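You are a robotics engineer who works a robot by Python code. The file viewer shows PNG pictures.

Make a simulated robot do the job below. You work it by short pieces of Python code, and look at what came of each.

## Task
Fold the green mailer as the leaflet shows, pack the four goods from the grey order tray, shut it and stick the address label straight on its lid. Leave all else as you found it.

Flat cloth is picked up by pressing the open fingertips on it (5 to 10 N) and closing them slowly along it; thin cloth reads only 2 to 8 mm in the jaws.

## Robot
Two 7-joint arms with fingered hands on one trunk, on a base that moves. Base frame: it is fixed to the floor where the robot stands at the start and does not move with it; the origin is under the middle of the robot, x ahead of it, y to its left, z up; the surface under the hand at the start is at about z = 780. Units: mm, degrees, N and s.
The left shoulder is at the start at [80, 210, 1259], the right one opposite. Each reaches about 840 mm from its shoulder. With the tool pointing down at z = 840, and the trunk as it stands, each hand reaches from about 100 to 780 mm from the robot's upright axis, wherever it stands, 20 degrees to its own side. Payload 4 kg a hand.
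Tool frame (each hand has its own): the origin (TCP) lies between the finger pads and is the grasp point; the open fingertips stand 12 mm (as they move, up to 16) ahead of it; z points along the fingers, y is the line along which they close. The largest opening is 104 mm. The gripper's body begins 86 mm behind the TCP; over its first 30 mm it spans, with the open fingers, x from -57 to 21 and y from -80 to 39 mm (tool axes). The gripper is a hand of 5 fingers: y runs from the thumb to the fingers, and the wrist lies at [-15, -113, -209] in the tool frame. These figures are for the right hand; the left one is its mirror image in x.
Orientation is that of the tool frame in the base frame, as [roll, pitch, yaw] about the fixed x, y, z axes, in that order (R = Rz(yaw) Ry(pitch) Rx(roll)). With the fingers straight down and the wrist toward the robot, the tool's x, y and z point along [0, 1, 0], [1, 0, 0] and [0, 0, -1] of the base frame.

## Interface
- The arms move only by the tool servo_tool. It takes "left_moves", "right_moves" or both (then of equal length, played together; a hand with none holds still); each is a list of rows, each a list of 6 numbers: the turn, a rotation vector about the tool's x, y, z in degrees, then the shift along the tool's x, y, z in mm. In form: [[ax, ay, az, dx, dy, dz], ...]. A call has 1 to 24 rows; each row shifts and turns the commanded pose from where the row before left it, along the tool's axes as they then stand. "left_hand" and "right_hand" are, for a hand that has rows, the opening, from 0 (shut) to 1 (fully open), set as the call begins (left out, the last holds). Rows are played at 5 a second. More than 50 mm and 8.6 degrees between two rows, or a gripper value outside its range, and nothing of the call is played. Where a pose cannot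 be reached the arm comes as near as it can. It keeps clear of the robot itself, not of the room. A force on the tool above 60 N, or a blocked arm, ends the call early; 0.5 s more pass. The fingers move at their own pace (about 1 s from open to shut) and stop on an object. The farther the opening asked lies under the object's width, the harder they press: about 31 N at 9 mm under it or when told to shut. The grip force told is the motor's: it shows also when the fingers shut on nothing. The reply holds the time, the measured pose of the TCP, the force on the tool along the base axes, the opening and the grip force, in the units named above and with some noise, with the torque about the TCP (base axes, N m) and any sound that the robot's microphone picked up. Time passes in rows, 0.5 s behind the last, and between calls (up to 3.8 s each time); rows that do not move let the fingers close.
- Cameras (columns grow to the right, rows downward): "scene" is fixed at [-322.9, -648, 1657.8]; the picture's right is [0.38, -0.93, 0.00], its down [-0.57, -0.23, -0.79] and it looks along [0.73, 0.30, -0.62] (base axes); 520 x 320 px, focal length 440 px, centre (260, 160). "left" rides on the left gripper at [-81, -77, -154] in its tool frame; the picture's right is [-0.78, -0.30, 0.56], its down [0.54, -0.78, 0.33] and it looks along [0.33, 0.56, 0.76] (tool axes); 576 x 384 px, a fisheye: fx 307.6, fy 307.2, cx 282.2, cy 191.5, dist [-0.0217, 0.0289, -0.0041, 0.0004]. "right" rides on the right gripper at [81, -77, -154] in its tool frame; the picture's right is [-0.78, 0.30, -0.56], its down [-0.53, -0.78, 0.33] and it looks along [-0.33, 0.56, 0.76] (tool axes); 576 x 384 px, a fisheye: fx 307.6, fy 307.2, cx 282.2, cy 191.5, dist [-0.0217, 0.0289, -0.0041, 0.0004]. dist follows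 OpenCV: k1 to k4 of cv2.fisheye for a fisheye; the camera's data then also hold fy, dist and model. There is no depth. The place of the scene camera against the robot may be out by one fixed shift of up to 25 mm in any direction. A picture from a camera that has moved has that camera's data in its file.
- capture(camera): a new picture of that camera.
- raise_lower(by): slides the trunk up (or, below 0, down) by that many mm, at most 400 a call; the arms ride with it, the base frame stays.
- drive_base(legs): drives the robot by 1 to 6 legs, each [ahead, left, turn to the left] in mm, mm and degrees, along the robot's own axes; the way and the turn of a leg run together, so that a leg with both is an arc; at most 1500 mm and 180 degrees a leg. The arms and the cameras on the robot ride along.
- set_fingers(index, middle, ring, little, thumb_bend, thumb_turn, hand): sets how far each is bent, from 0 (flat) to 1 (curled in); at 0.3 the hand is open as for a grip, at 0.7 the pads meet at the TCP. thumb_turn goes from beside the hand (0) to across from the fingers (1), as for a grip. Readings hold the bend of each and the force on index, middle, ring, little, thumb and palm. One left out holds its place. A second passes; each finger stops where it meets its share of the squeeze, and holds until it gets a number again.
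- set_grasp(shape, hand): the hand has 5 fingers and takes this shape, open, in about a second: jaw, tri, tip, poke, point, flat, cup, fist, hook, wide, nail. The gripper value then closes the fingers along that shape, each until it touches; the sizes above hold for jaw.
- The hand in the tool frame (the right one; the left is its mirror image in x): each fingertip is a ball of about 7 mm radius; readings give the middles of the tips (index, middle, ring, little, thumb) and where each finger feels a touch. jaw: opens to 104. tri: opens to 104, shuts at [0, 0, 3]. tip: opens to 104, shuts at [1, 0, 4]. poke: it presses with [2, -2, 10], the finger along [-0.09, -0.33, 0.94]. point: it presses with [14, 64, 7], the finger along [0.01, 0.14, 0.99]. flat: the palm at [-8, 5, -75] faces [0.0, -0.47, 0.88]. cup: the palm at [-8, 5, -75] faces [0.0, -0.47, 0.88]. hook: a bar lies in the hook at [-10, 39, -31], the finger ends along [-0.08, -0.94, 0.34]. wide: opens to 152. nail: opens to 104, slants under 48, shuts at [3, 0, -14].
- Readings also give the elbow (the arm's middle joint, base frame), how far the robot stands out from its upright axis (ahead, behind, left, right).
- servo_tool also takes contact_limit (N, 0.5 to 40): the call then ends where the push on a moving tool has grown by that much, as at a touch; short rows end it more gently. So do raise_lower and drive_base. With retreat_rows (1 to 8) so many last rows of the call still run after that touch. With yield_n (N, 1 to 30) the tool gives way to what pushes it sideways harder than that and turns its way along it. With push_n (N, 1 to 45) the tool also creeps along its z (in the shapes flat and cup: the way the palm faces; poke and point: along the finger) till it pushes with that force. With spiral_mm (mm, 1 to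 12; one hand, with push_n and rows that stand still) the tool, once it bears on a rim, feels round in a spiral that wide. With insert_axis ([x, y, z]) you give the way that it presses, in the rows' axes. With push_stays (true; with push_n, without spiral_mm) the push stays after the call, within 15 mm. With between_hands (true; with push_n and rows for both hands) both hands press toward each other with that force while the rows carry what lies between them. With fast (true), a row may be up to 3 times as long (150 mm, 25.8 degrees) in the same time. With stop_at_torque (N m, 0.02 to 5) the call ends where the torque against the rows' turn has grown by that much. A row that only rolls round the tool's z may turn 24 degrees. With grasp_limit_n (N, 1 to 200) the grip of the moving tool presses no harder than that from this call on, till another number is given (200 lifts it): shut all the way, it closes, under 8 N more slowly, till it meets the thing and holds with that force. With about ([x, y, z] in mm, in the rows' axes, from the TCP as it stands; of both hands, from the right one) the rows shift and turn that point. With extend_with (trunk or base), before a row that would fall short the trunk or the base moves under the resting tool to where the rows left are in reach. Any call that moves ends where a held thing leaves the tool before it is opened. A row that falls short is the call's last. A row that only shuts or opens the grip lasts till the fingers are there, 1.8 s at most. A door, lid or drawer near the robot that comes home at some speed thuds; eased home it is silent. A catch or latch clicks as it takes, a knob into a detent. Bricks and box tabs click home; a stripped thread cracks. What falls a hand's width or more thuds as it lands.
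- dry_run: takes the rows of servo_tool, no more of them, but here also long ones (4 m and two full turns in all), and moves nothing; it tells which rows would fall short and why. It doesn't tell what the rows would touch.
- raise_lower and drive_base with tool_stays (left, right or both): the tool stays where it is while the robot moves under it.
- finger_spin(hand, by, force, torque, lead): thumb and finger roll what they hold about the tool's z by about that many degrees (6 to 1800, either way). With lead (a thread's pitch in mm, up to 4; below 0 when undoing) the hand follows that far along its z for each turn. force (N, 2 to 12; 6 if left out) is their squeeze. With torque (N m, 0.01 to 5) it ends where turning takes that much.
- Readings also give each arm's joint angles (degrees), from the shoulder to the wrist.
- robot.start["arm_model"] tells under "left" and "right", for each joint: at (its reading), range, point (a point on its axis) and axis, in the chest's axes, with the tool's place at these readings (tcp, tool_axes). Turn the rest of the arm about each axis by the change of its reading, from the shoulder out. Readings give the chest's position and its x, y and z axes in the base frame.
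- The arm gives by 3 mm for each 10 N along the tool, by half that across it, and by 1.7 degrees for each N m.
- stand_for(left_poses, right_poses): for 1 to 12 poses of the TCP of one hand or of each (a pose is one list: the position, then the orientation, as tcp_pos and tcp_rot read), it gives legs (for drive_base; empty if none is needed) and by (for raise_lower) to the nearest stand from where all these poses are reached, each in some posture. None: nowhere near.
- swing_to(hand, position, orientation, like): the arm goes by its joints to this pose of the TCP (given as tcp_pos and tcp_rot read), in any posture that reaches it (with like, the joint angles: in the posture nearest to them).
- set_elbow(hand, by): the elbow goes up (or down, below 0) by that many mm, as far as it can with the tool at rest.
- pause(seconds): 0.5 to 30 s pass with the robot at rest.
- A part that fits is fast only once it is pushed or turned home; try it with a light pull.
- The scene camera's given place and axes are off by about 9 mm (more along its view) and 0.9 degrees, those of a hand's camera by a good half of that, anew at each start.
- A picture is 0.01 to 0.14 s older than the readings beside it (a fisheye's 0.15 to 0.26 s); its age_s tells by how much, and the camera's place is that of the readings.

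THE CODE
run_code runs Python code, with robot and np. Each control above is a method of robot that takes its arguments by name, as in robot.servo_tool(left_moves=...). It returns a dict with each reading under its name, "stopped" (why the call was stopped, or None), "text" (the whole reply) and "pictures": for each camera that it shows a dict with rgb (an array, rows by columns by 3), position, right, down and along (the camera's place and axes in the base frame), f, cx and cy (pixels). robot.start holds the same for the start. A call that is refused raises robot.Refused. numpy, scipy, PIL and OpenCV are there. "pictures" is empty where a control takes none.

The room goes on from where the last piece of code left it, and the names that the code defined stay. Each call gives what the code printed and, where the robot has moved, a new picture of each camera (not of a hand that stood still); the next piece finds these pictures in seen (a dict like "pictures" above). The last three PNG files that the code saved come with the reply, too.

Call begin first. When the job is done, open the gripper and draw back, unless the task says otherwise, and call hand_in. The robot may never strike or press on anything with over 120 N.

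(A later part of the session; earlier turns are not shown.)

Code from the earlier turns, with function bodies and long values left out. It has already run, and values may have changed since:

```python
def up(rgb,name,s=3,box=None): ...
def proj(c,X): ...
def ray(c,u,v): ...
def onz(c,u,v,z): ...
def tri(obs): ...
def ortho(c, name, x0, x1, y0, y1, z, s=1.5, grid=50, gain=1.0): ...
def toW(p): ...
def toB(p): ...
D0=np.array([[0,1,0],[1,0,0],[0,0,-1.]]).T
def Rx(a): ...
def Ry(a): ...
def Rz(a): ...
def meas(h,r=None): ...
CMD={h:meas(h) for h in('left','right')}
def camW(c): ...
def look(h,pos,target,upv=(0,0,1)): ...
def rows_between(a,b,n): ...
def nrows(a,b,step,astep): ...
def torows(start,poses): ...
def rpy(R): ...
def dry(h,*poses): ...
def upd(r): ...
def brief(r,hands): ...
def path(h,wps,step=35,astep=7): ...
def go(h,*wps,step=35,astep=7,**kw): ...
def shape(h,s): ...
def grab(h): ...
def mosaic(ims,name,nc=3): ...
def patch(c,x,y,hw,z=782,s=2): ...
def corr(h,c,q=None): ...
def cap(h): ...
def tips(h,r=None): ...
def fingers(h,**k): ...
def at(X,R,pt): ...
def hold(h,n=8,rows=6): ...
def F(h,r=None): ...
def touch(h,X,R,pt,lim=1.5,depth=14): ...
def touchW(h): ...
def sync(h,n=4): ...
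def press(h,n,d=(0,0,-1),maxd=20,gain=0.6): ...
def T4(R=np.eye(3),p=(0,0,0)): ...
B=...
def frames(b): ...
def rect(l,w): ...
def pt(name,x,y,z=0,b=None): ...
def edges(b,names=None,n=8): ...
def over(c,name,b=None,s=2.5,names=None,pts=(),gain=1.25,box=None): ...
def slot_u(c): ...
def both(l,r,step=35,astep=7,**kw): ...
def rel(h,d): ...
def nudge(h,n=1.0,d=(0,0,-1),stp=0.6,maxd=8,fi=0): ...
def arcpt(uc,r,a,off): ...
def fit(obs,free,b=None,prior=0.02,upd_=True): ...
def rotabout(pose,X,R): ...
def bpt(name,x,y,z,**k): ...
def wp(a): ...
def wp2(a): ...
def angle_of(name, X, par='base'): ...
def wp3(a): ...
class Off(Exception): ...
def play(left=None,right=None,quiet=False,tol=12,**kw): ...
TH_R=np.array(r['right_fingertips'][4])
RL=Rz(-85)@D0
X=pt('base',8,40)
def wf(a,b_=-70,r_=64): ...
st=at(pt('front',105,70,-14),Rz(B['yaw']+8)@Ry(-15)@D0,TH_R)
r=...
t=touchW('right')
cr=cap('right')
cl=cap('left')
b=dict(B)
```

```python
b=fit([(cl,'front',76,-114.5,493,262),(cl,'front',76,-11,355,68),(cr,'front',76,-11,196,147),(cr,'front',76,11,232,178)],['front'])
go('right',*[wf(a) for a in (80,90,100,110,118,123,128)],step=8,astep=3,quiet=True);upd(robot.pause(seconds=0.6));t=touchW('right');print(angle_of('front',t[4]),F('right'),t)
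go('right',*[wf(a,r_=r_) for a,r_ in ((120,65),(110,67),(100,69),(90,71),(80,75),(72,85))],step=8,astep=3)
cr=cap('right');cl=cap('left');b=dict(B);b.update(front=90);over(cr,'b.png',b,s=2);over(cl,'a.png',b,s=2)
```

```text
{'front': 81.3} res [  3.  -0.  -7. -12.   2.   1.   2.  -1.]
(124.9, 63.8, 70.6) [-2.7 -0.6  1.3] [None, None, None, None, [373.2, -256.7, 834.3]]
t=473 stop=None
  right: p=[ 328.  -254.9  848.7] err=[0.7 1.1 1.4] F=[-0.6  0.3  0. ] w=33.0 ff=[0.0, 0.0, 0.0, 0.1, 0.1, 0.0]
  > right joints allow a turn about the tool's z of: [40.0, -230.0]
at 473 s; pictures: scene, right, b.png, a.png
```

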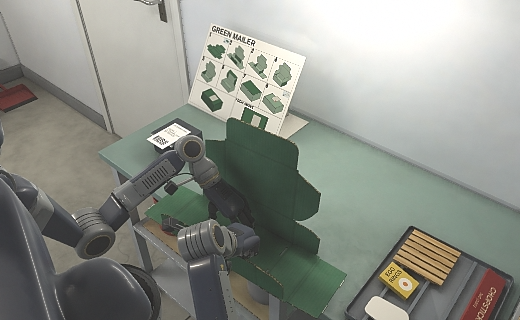

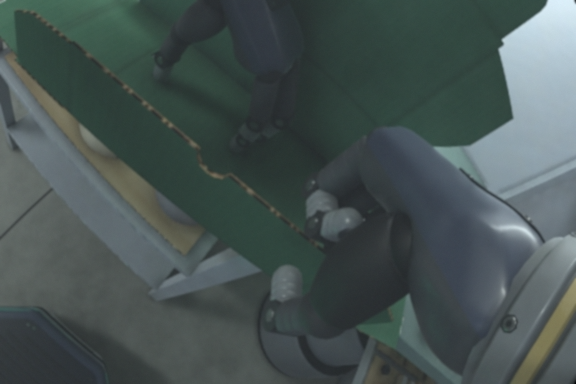

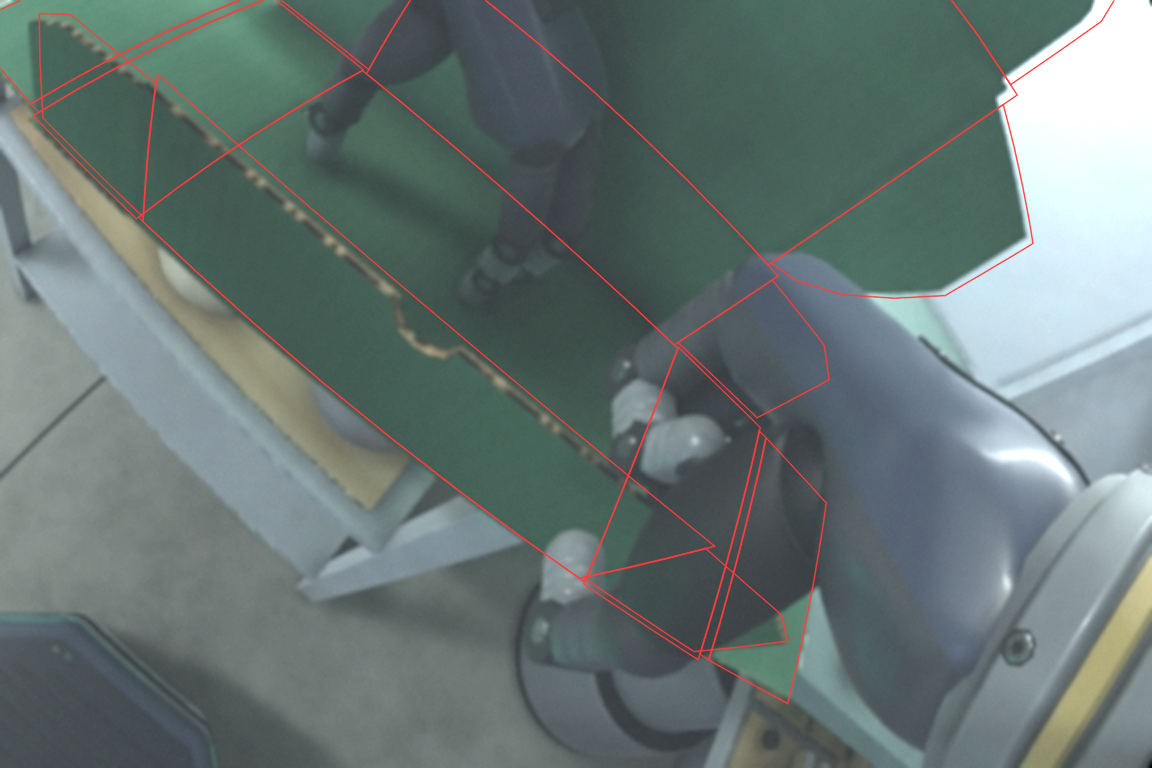

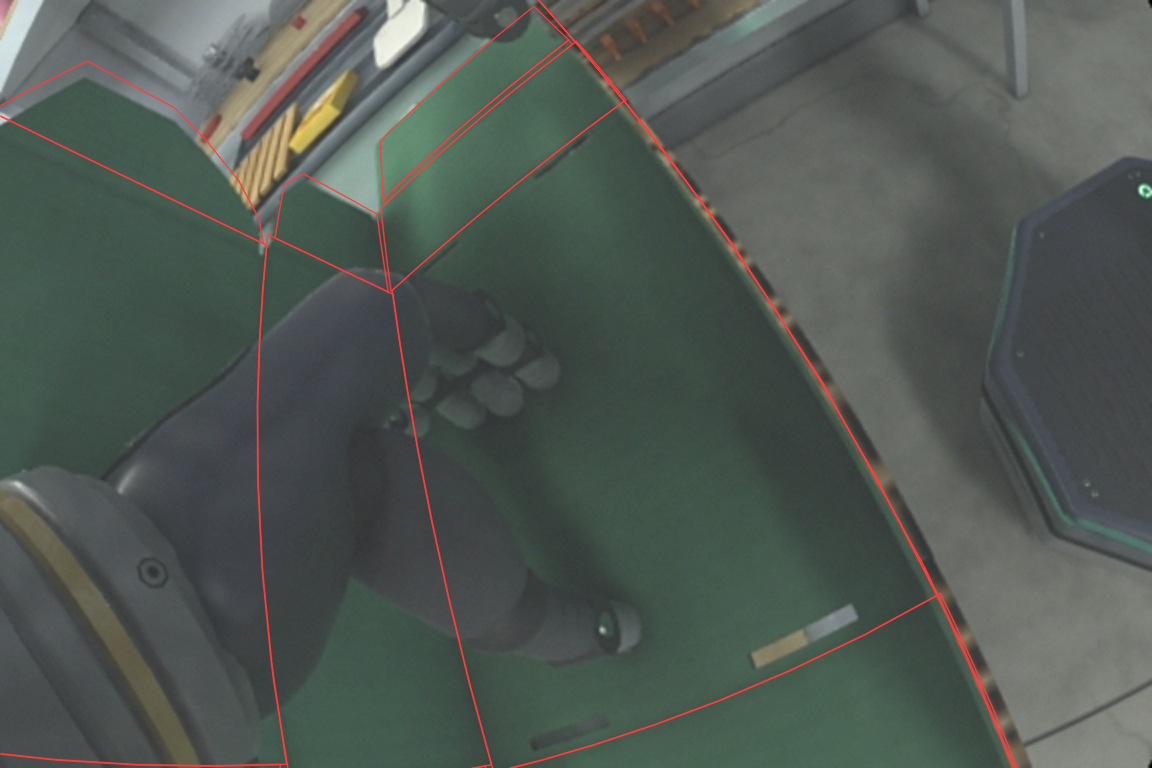

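```python
B.update(front=88,back=86)
go('right',((300,-300,900),None),((260,-430,900),Rz(45)@D0),quiet=True)
shape('right','point');r=fingers('right',index=0.03);IR=np.array(r['right_fingertips'][0]);print(IR,sync('right'))
def we(name,a,yaw,r_=52,h=34,off=-8,P_=None):
    sg=-1 if name in('ebl','efr') else 1
    return at(bpt(name,r_,sg*h,off,**{name:a}),Rz(B['yaw']+yaw)@D0,IR if P_ is None else P_)
def wefr(a): return we('efr',a,np.interp(a,[0,90,130],[45,88,98]))
dry('right',*[wefr(a) for a in (-20,0,30,60,90,110,130)])
go('right',wefr(-20),step=20)
for seq in (range(-12,61,8),range(68,109,8),(114,120,125,130)):
    r=go('right',*[wefr(a) for a in seq],step=8,astep=4,quiet=True)
    r=upd(robot.pause(seconds=0.6));t=touchW('right')
    print(seq[-1],r['right_finger forces'],t,angle_of('efr',t[0]) if t and t[0] else None,F('right'),F('left'))
cr=cap('right');b=dict(B);b.update(efr=125);over(cr,'a.png',b,s=2)
go('right',*[wefr(a) for a in range(122,57,-8)],step=8,astep=4)
cr=cap('right');b=dict(B);b.update(efr=90);over(cr,'b.png',b,s=2)
```

```text
[ 11.6  92.7 -20.6] [1.6 0.5 1.3]
every row is in reach
right fingertips at the last pose, as now bent (base frame): [[271.0, -384.0, 817.0], [280.0, -485.0, 854.0], [295.0, -490.0, 859.0], [307.0, -491.0, 863.0], [256.0, -444.0, 823.0]]
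t=482 stop=None
  right: p=[ 266.3 -430.9  794.1] err=[-0.9 -0.8 -0.4] F=[-0.9 -0.4  0.8] w=47.9 ff=[0.0, 0.0, 0.0, 0.0, 0.1, 0.0]
  > right joints allow a turn about the tool's z of: [160.0, -180.0]
60 [0.9, 0.0, 0.0, 0.0, 0.0, 0.0] [[389.2, -322.3, 823.1], None, None, None, None] (64.7, 53.4, -39.4) [ 0.2 -0.5 -0.1] [ 0.9 -0.5 13.3]
108 [0.5, 0.0, 0.0, 0.1, 0.0, 0.0] [[395.5, -274.1, 828.1], None, None, None, None] (112.8, 63.8, -44.1) [-0.5 -0.8 -0.2] [ 0.6 -0.6 14. ]
130 [1.0, 0.0, 0.1, 0.0, 0.1, 0.1] [[371.5, -259.4, 828.5], None, None, None, None] (138.9, 55.0, -45.3) [ 0.5 -1.2  0.1] [ 1.4 -0.5 14.2]
t=496 stop=None
  right: p=[ 372.9 -428.9  796.5] err=[-0.4 -1.4 -0.3] F=[-0.3  0.2  0.8] w=48.2 ff=[0.0, 0.0, 0.0, 0.1, 0.0, 0.0]
  > right joints allow a turn about the tool's z of: [150.0, -130.0]
at 496 s; pictures: scene, right, a.png, b.png
```

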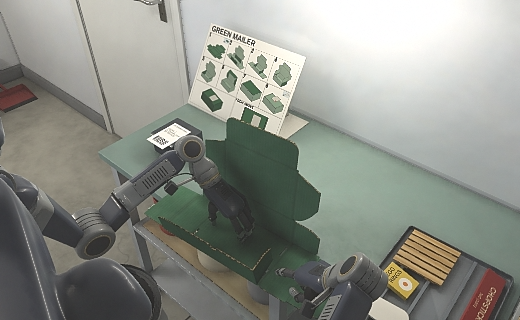

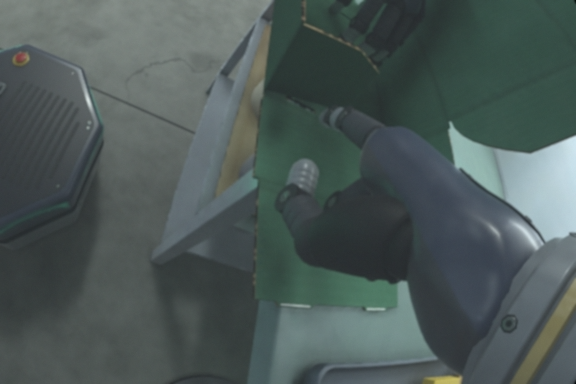

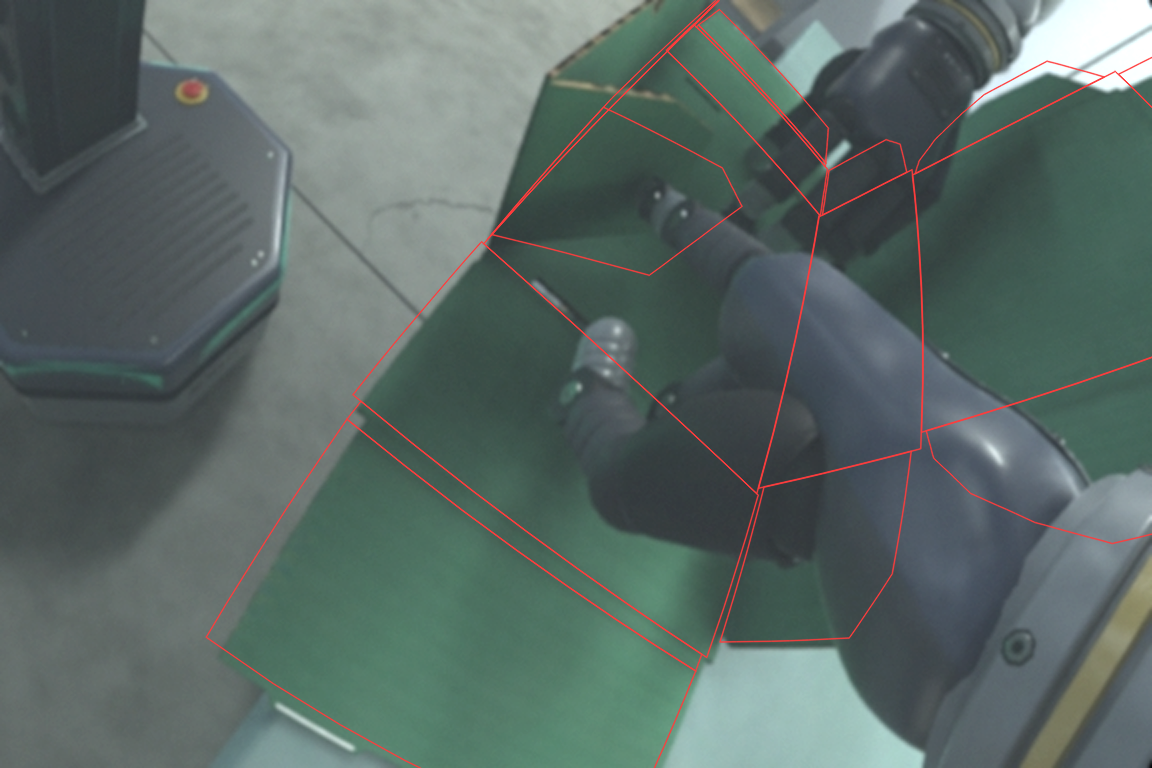

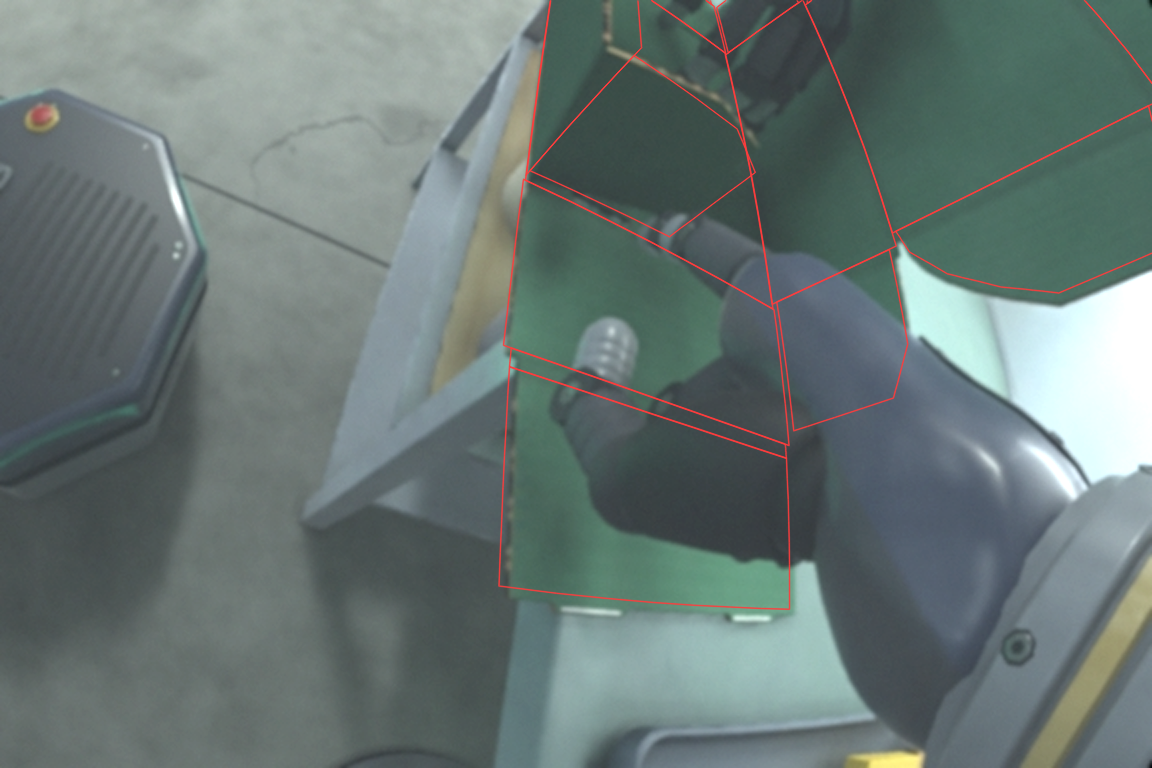

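```python
cl=cap('left')
b=fit([(cr,'efr',0,-72,304,24),(cr,'efr',50,-69,363,50),(cr,'efr',72,-57,379,72),(cr,'base',-76,-117.5,263,90),(cr,'ir',73,-71,256,298),(cr,'ir',73,71,397,306),(cr,'wr',0,2,449,120)],['u','v','yaw','front','efr'])
over(cr,'b.png',s=2);over(cl,'a.png',s=2)
```

```text
{'u': 407.4, 'v': -183.3, 'yaw': 5.6, 'front': 78.7, 'efr': 452.8} res [-0. -1.  2.  1.  0. -1.  2.  2. -1.  1. -0. -0. -1. -4.]
at 496 s; pictures: b.png, a.png
```

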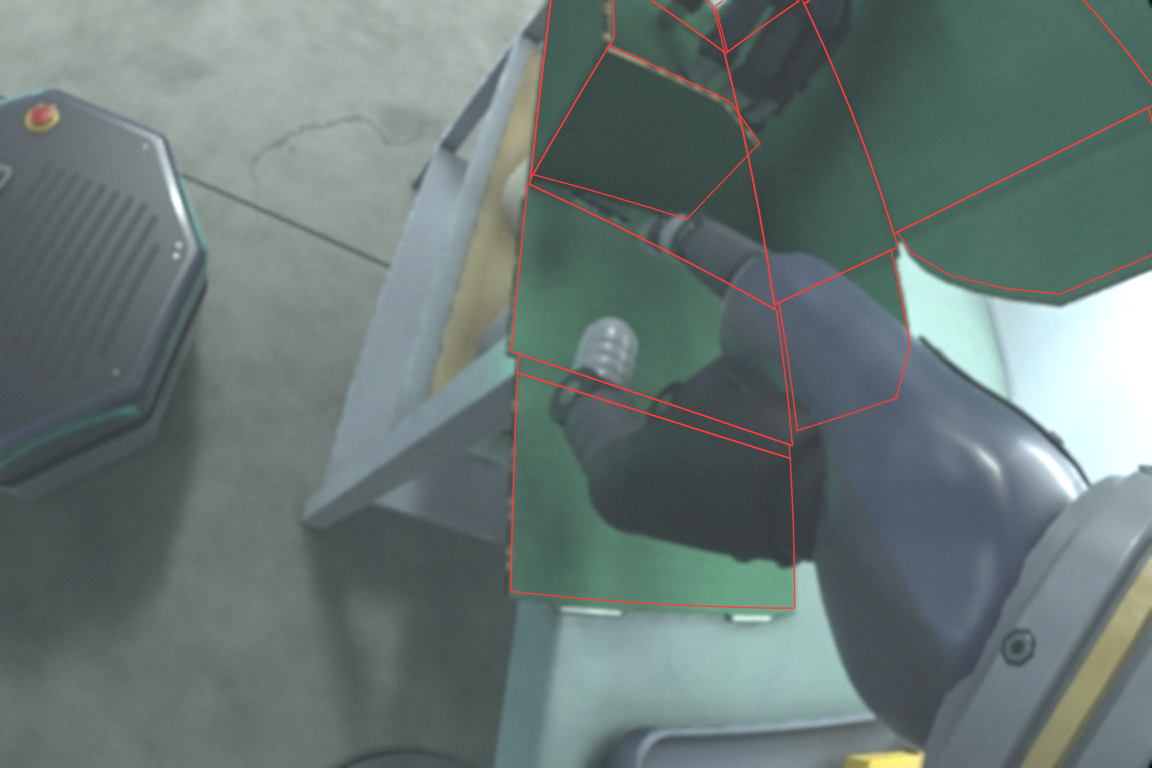

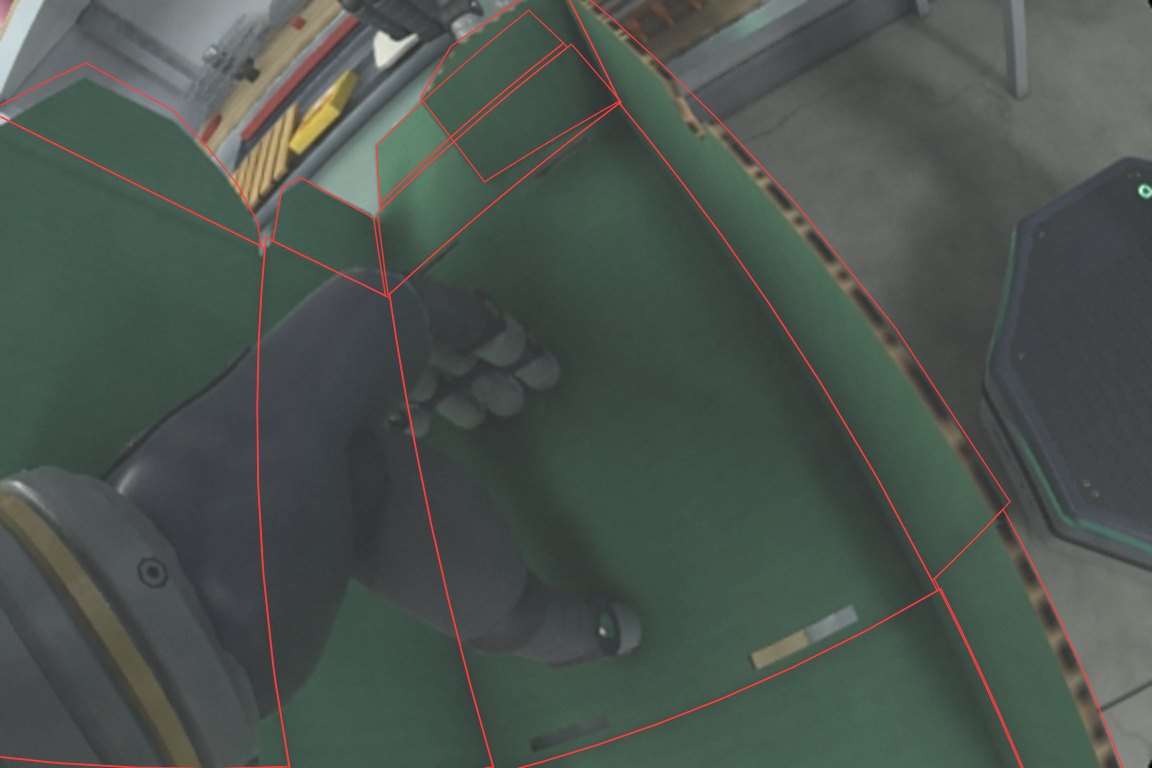

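```python
B.update(front=80,efr=93)
Rs=Rz(B['yaw']+70)@Ry(38)@D0
def wo(a,h=52,off=10): return at(bpt('efr',48,-h,off,efr=a),Rs,IR)
p0=wo(100,95)
go('right',(CMD['right'][0]+[0,-15,70],None),p0,step=20,quiet=True)
go('right',wo(100),step=8,contact_limit=2)
go('right',*[wo(a) for a in range(92,-10,-8)],step=8)
go('right',wo(5,100),quiet=True)
cr=cap('right');b=dict(B);b.update(efr=10);over(cr,'b.png',b,s=2)
```

```text
t=502 stop=None
  right: p=[ 366.2 -369.7  881.6] err=[-0.4 -0.7 -0.4] F=[-0.   1.   0.5] w=48.2 ff=[0.0, 0.1, 0.0, 0.0, 0.1, 0.1]
  > right joints allow a turn about the tool's z of: [160.0, -90.0]
t=505 stop=None
  right: p=[ 334.4 -439.5  874. ] err=[-0.4 -0.3 -1.2] F=[-0.8  1.   0.4] w=49.5 ff=[0.3, 0.0, 0.0, 0.0, 0.0, 0.1]
  > right joints allow a turn about the tool's z of: [180.0, -120.0]
at 506 s; pictures: scene, right, b.png
```

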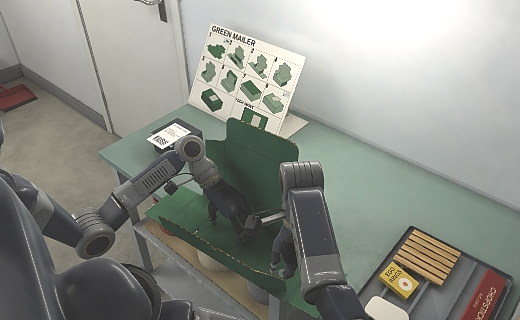

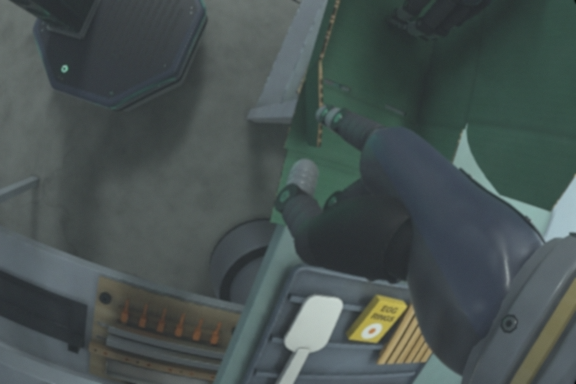

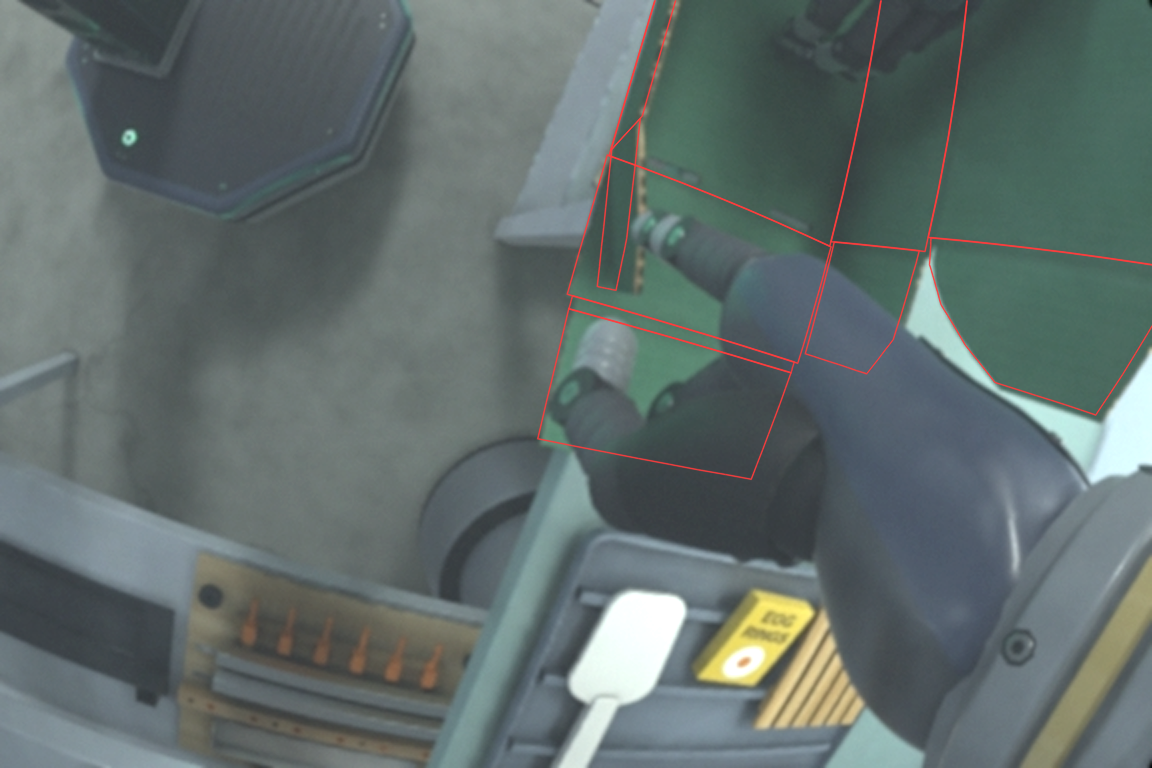

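```python
Rf=Rz(B['yaw']+15)@Ry(5)@D0
def wf2(a,r_=60): return at(bpt('front',r_,60,-8,front=a),Rf,IR)
go('right',(CMD['right'][0]+[-30,0,20],None),at(pt('base',-125,-90,100),Rf,IR),wf2(60),step=20,quiet=True)
for seq in (range(66,111,6),(116,122,127),(131,)):
    r=go('right',*[wf2(a) for a in seq],step=8,astep=4,quiet=True)
    r=upd(robot.pause(seconds=0.6));t=touchW('right')
    print(seq[-1],r['right_finger forces'],t,angle_of('front',t[0]) if t and t[0] else None,F('right'),F('left'))
go('right',*[wf2(a) for a in range(125,59,-8)],step=8,astep=4)
cr=cap('right');cl=cap('left');b=dict(B);b.update(front=90,efr=5);over(cr,'b.png',b,s=2);over(cl,'a.png',b,s=2)
```

```text
108 [5.6, 0.0, 0.0, 0.0, 0.1, 0.0] [[354.1, -248.3, 839.1], None, None, None, None] (106.3, 59.5, 59.5) [-4.4 -2.   1.2] [ 0.5  0.2 16. ]
127 [2.9, 0.1, 0.0, 0.1, 0.1, 0.0] [[371.4, -245.4, 830.3], None, None, None, None] (125.3, 59.2, 58.3) [-2.6  1.   1.5] [ 1.2 -0.5 13.2]
131 [3.5, 0.0, 0.0, 0.0, 0.0, 0.1] [[374.4, -249.6, 828.3], None, None, None, None] (128.5, 59.1, 62.8) [-2.6  1.5  0.4] [ 1.5 -0.2 13. ]
t=520 stop=None
  right: p=[ 218.  -298.3  817. ] err=[ 0.5 -0.5 -1.2] F=[ 0.2 -0.5  0.3] w=47.9 ff=[0.0, 0.1, 0.0, 0.0, 0.0, 0.0]
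  > right joints allow a turn about the tool's z of: [170.0, -240.0]
at 520 s; pictures: scene, right, b.png, a.png
```

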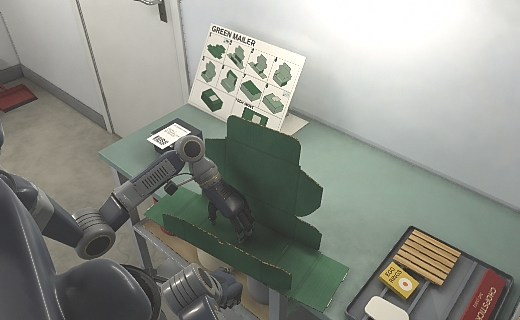

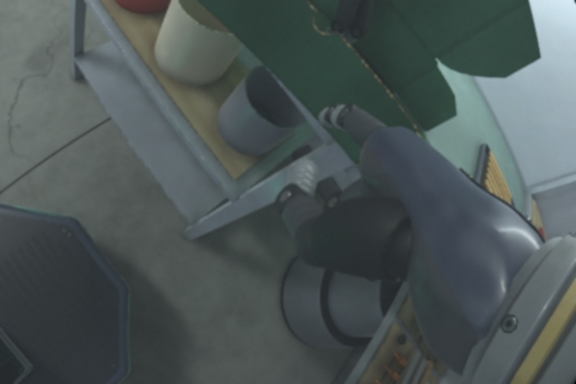

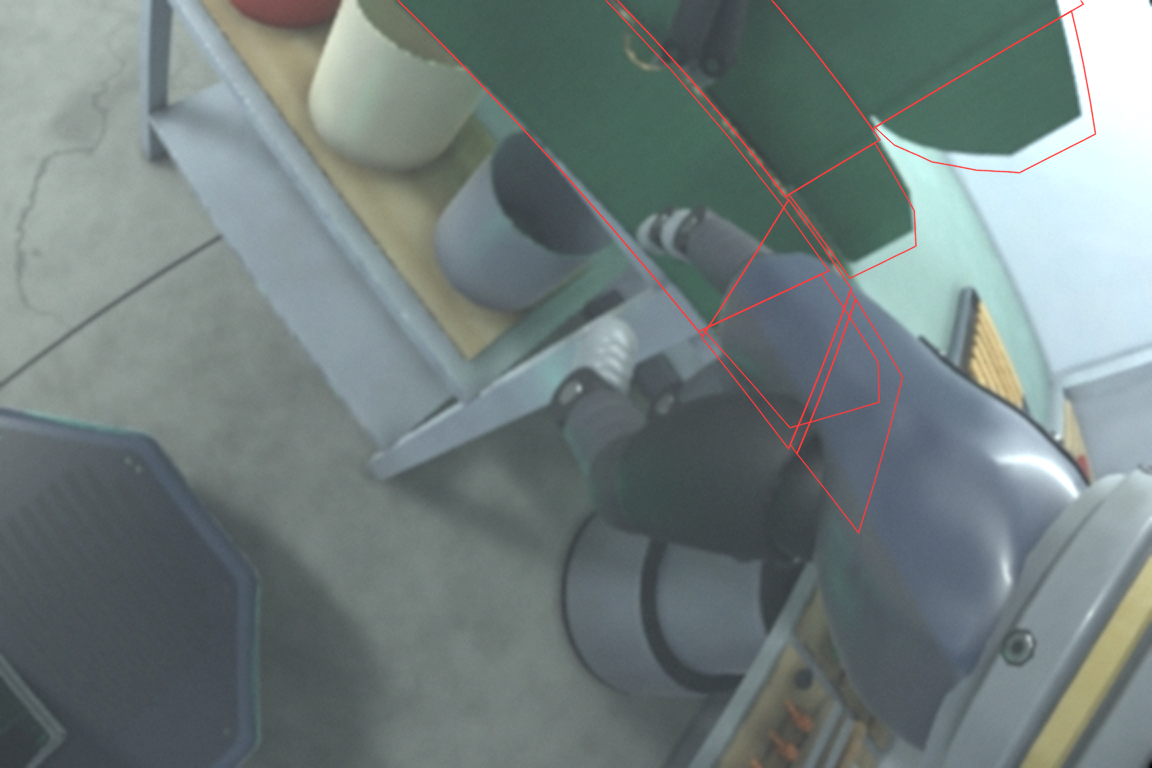

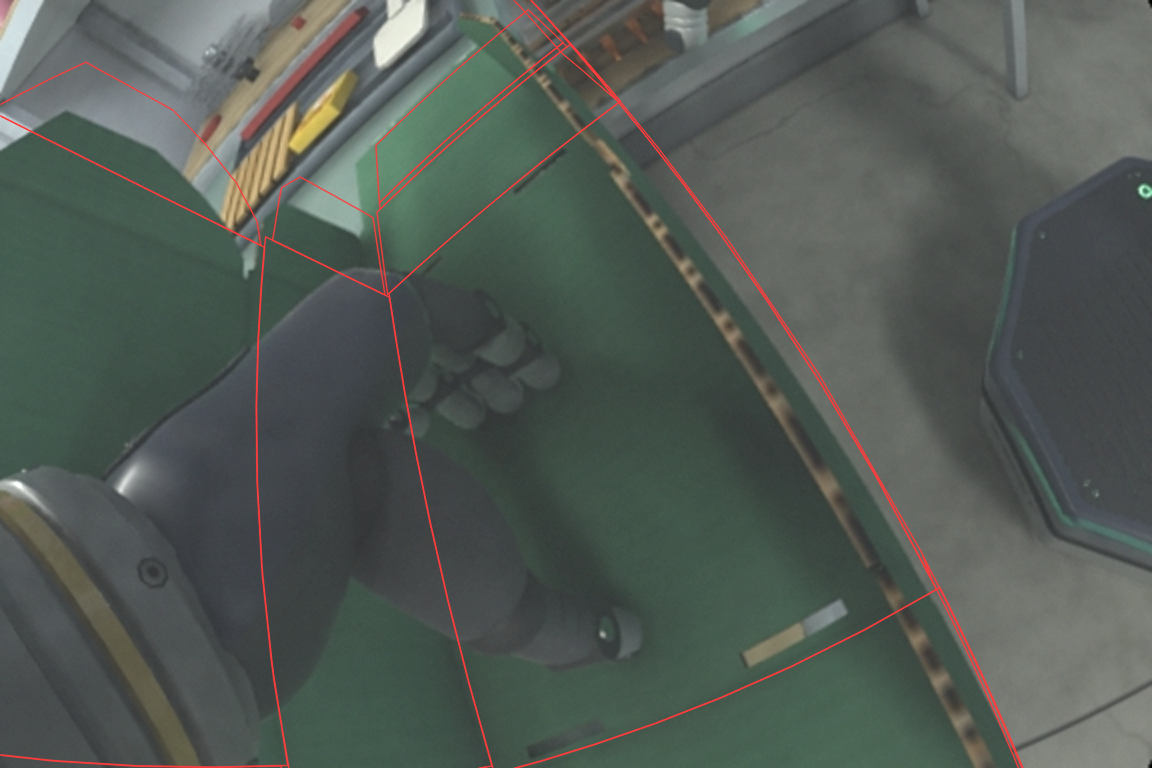

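```python
B.update(front=92,efr=10)
b=fit([(cl,'base',-56,111.5,422,303),(cl,'base',-25,111.5,372,330),(cl,'base',-56,-111.5,282,76),(cl,'base',-25,-111.5,257,96),(cl,'ir',73,71,179,82),(cl,'front',76,-114.5,440,283),(cl,'front',76,-11,313,95),(cr,'front',76,11,333,32),(cr,'wr',0,2,437,59),(cr,'ebr',72,57,455,112),(cr,'wr',65,119,540,57)],['u','v','yaw','front','back'])
def wefr(a): return we('efr',a,np.interp(a,[0,90,130],[45,88,98]),h=16,r_=54)
go('right',(CMD['right'][0]+[0,-60,0],None),wefr(-20),step=20,quiet=True)
for seq in (range(-12,61,8),range(68,109,8),(114,120,125,129)):
    r=go('right',*[wefr(a) for a in seq],step=8,astep=4,quiet=True)
    r=upd(robot.pause(seconds=0.6));t=touchW('right')
    print(seq[-1],r['right_finger forces'],t,angle_of('efr',t[0]) if t and t[0] else None,F('right'),F('left'))
go('right',*[wefr(a) for a in range(122,57,-8)],step=8,astep=4)
cr=cap('right');cl=cap('left');b=dict(B);b.update(efr=92);over(cr,'b.png',b,s=2);over(cl,'a.png',b,s=2)
```

```text
{'u': 415.6, 'v': -181.1, 'yaw': 7.9, 'front': 91.6, 'back': 82.9} res [ -0.   2.   0.   2.   1.  -1.   1.  -0.  -0.   0.  -0.  -1.  -7. -15.   4.  -5.  -1.  -3.   2.   1.   1.  -1.]
60 [0.5, 0.0, 0.1, 0.1, 0.0, 0.1] [[401.8, -322.6, 799.4], None, None, None, None] (60.8, 48.7, -18.6) [ 0.3 -0.6  0. ] [ 1.  -0.3 13.1]
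108 [0.9, 0.0, 0.0, 0.0, 0.0, 0.1] [[391.4, -285.3, 794.2], None, None, None, None] (111.3, 40.2, -13.3) [ 1.  -0.4 -0.7] [ 1.1 -0.  13.7]
129 [0.7, 0.0, 0.0, 0.0, 0.0, 0.0] [[394.2, -265.8, 792.9], None, None, None, None] (128.0, 54.4, -12.1) [0.3 0.  0.1] [ 0.5 -0.5 14.1]
t=536 stop=None
  right: p=[ 398.9 -429.   775.9] err=[ 0.2 -1.4 -0.3] F=[-0.3 -0.5 -0.6] w=48.1 ff=[0.0, 0.0, 0.0, 0.1, 0.0, 0.1]
  > right joints allow a turn about the tool's z of: [40.0, -110.0]
at 536 s; pictures: scene, right, b.png, a.png
```

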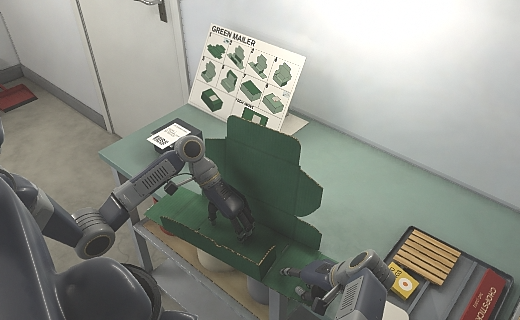

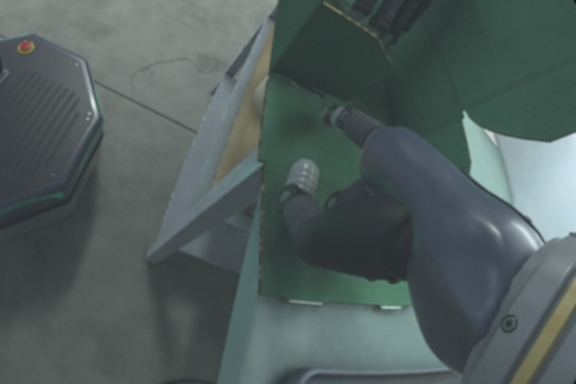

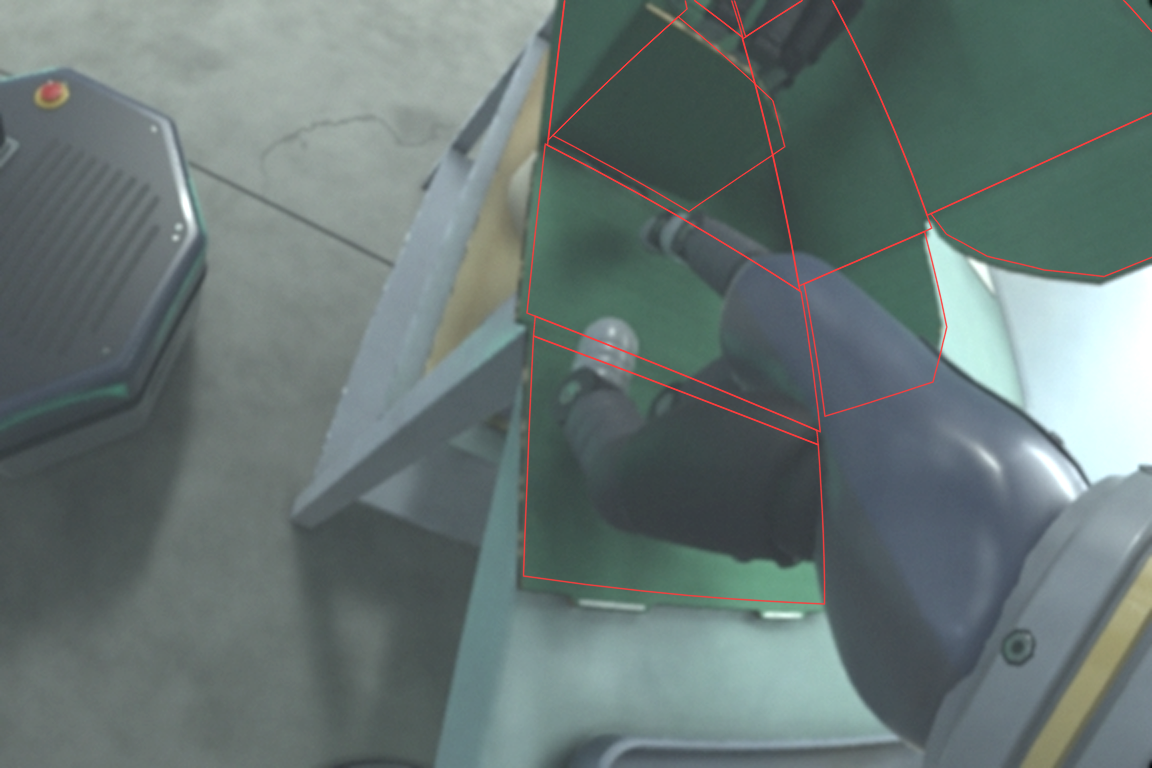

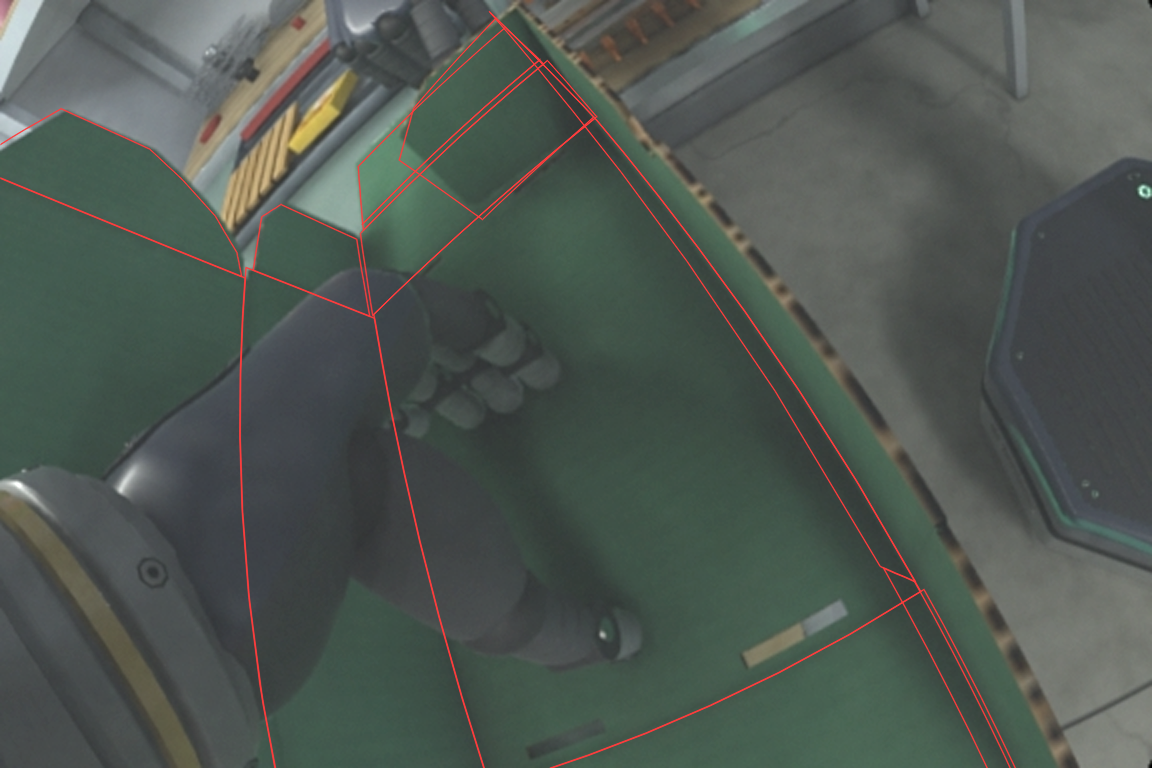

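```python
B.update(front=85,efr=90)
def webr(a,h=None): return we('ebr',a,np.interp(a,[0,60,130],[88,85,65]),h=np.interp(a,[-20,50,130],[36,40,18]) if h is None else h,r_=54)
p0=webr(-22)
via=at(bpt('ebr',100,30,20),Rz(B['yaw']+85)@D0,IR);via2=at(bpt('ebr',100,34,-20),Rz(B['yaw']+88)@D0,IR)
dry('right',via,via2,p0,webr(30),webr(90),webr(130))
print(via[0],via2[0],p0[0])
```

```text
right hand would fall short: row 1, 2, 3, 4 (row 1: joint 4 at its end (1 is at the shoulder); short by 7.0 mm and 1.0 degrees; another posture of the arm reaches the last pose; with extend_with the robot looks for a place from which the rows are in reach)
right fingertips at the last pose, as now bent (base frame): [[347.0, -399.0, 805.0], [305.0, -492.0, 842.0], [315.0, -503.0, 847.0], [325.0, -510.0, 851.0], [304.0, -444.0, 811.0]]
[ 523.1 -477.6  793.3] [ 567.6 -470.1  792.4] [ 565.5 -417.5  793.7]
at 536 s; pictures: scene
```

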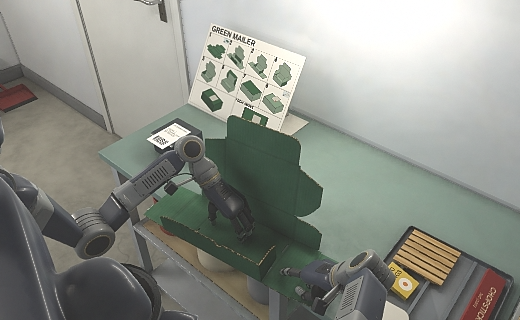

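```python
go('right',rel('right',(0,-30,25)),quiet=True)
r=upd(robot.drive_base(legs=[[100,0,0]],tool_stays='both'));print(r['stopped'],r['robot x, y, heading'],r['right_joint angles'],toW(r['right_elbow']),r['left_joint angles'],toW(r['left_elbow']),F('left'))
print(sync('right'),meas('left')[0]-CMD['left'][0])
dry('right',via,via2,p0,webr(30),webr(90),webr(130))
```

```text
None [-55.8, -178.5, -19.7] [76.4, 80.7, -110.4, 94.2, 117.0, -56.3, -77.7] [ 139.  -689.9 1104.2] [2.0, 17.0, -12.2, 98.7, 40.0, -99.8, -62.0] [157.1  27.7 855.1] [ 2.2  1.  13.9]
[ 1.4 -1.3  0.2] [ 1.1 -3.1  6.9]
every row is in reach
right fingertips at the last pose, as now bent (base frame): [[347.0, -397.0, 806.0], [304.0, -490.0, 842.0], [314.0, -501.0, 847.0], [324.0, -509.0, 851.0], [303.0, -442.0, 812.0]]
at 542 s; pictures: scene, right
```

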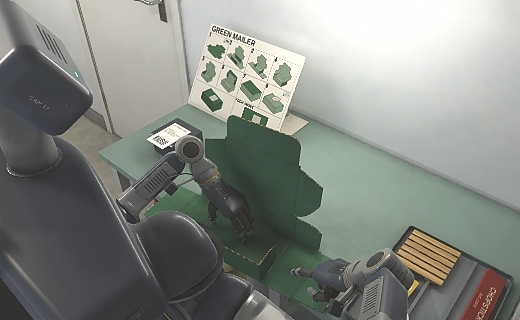

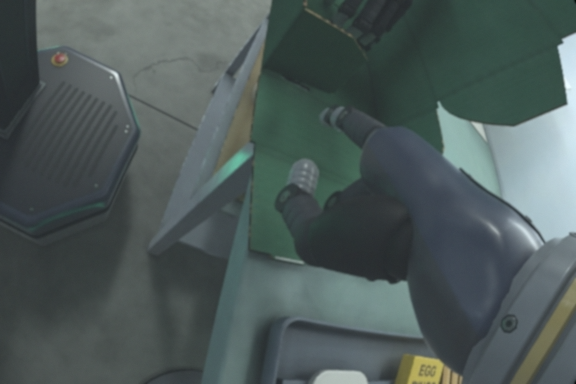

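```python
go('right',via,via2,p0,step=15)
for seq in (range(-12,61,8),range(68,109,8),(114,120,125,130)):
    r=go('right',*[webr(a) for a in seq],step=8,astep=4,quiet=True)
    r=upd(robot.pause(seconds=0.6));t=touchW('right')
    print(seq[-1],r['right_finger forces'],t,angle_of('ebr',t[0]) if t and t[0] else None,F('right'),F('left'))
go('right',*[webr(a,h=np.interp(a,[90,130],[12,17])) for a in range(122,65,-8)],step=8,astep=4)
go('right',rel('right',(-20,-30,25)),quiet=True)
cr=cap('right');cl=cap('left');b=dict(B);b.update(ebr=92);over(cr,'b.png',b,s=2);over(cl,'a.png',b,s=2)
```

```text
t=546 stop=None
  right: p=[ 564.3 -415.6  794.6] err=[-1.3  1.9  0.9] F=[0.2 0.7 0.1] w=48.1 ff=[0.1, 0.0, 0.1, 0.0, 0.0, 0.0]
  > right joints allow a turn about the tool's z of: [60.0, -40.0]
60 [0.9, 0.1, 0.0, 0.0, 0.1, 0.0] [[468.7, -316.5, 824.9], None, None, None, None] (60.2, 54.0, 37.4) [1.4 0.2 0.3] [-0.3  0.5  4.3]
108 [2.7, 0.0, 0.0, 0.1, 0.0, 0.0] [[443.5, -291.4, 825.5], None, None, None, None] (91.2, 68.3, 35.4) [2.6 0.4 0.4] [-1.5  0.3  5.7]
130 [1.1, 0.1, 0.1, 0.0, 0.6, 0.0] [[442.6, -291.3, 841.1], None, None, None, [426.3, -316.4, 812.9]] (91.3, 71.1, 50.7) [ 1.4 -0.7 -0.7] [-2.7  0.7  3.7]
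t=557 stop=stopped in row 3 (right hand): the held thing left the tool; the commanded pose is now the measured one
  right: p=[ 444.4 -361.1  784.3] err=[-35.7  50.6   5.3] F=[ 1.5 -0.  -0.1] w=49.9 ff=[0.9, 0.1, 0.0, 0.0, 0.2, 0.1]
  > right joints allow a turn about the tool's z of: [20.0, -150.0]
  > stopped in row 3 (right hand): the held thing left the tool; the commanded pose is now the measured one
at 558 s; pictures: scene, right, b.png, a.png
```

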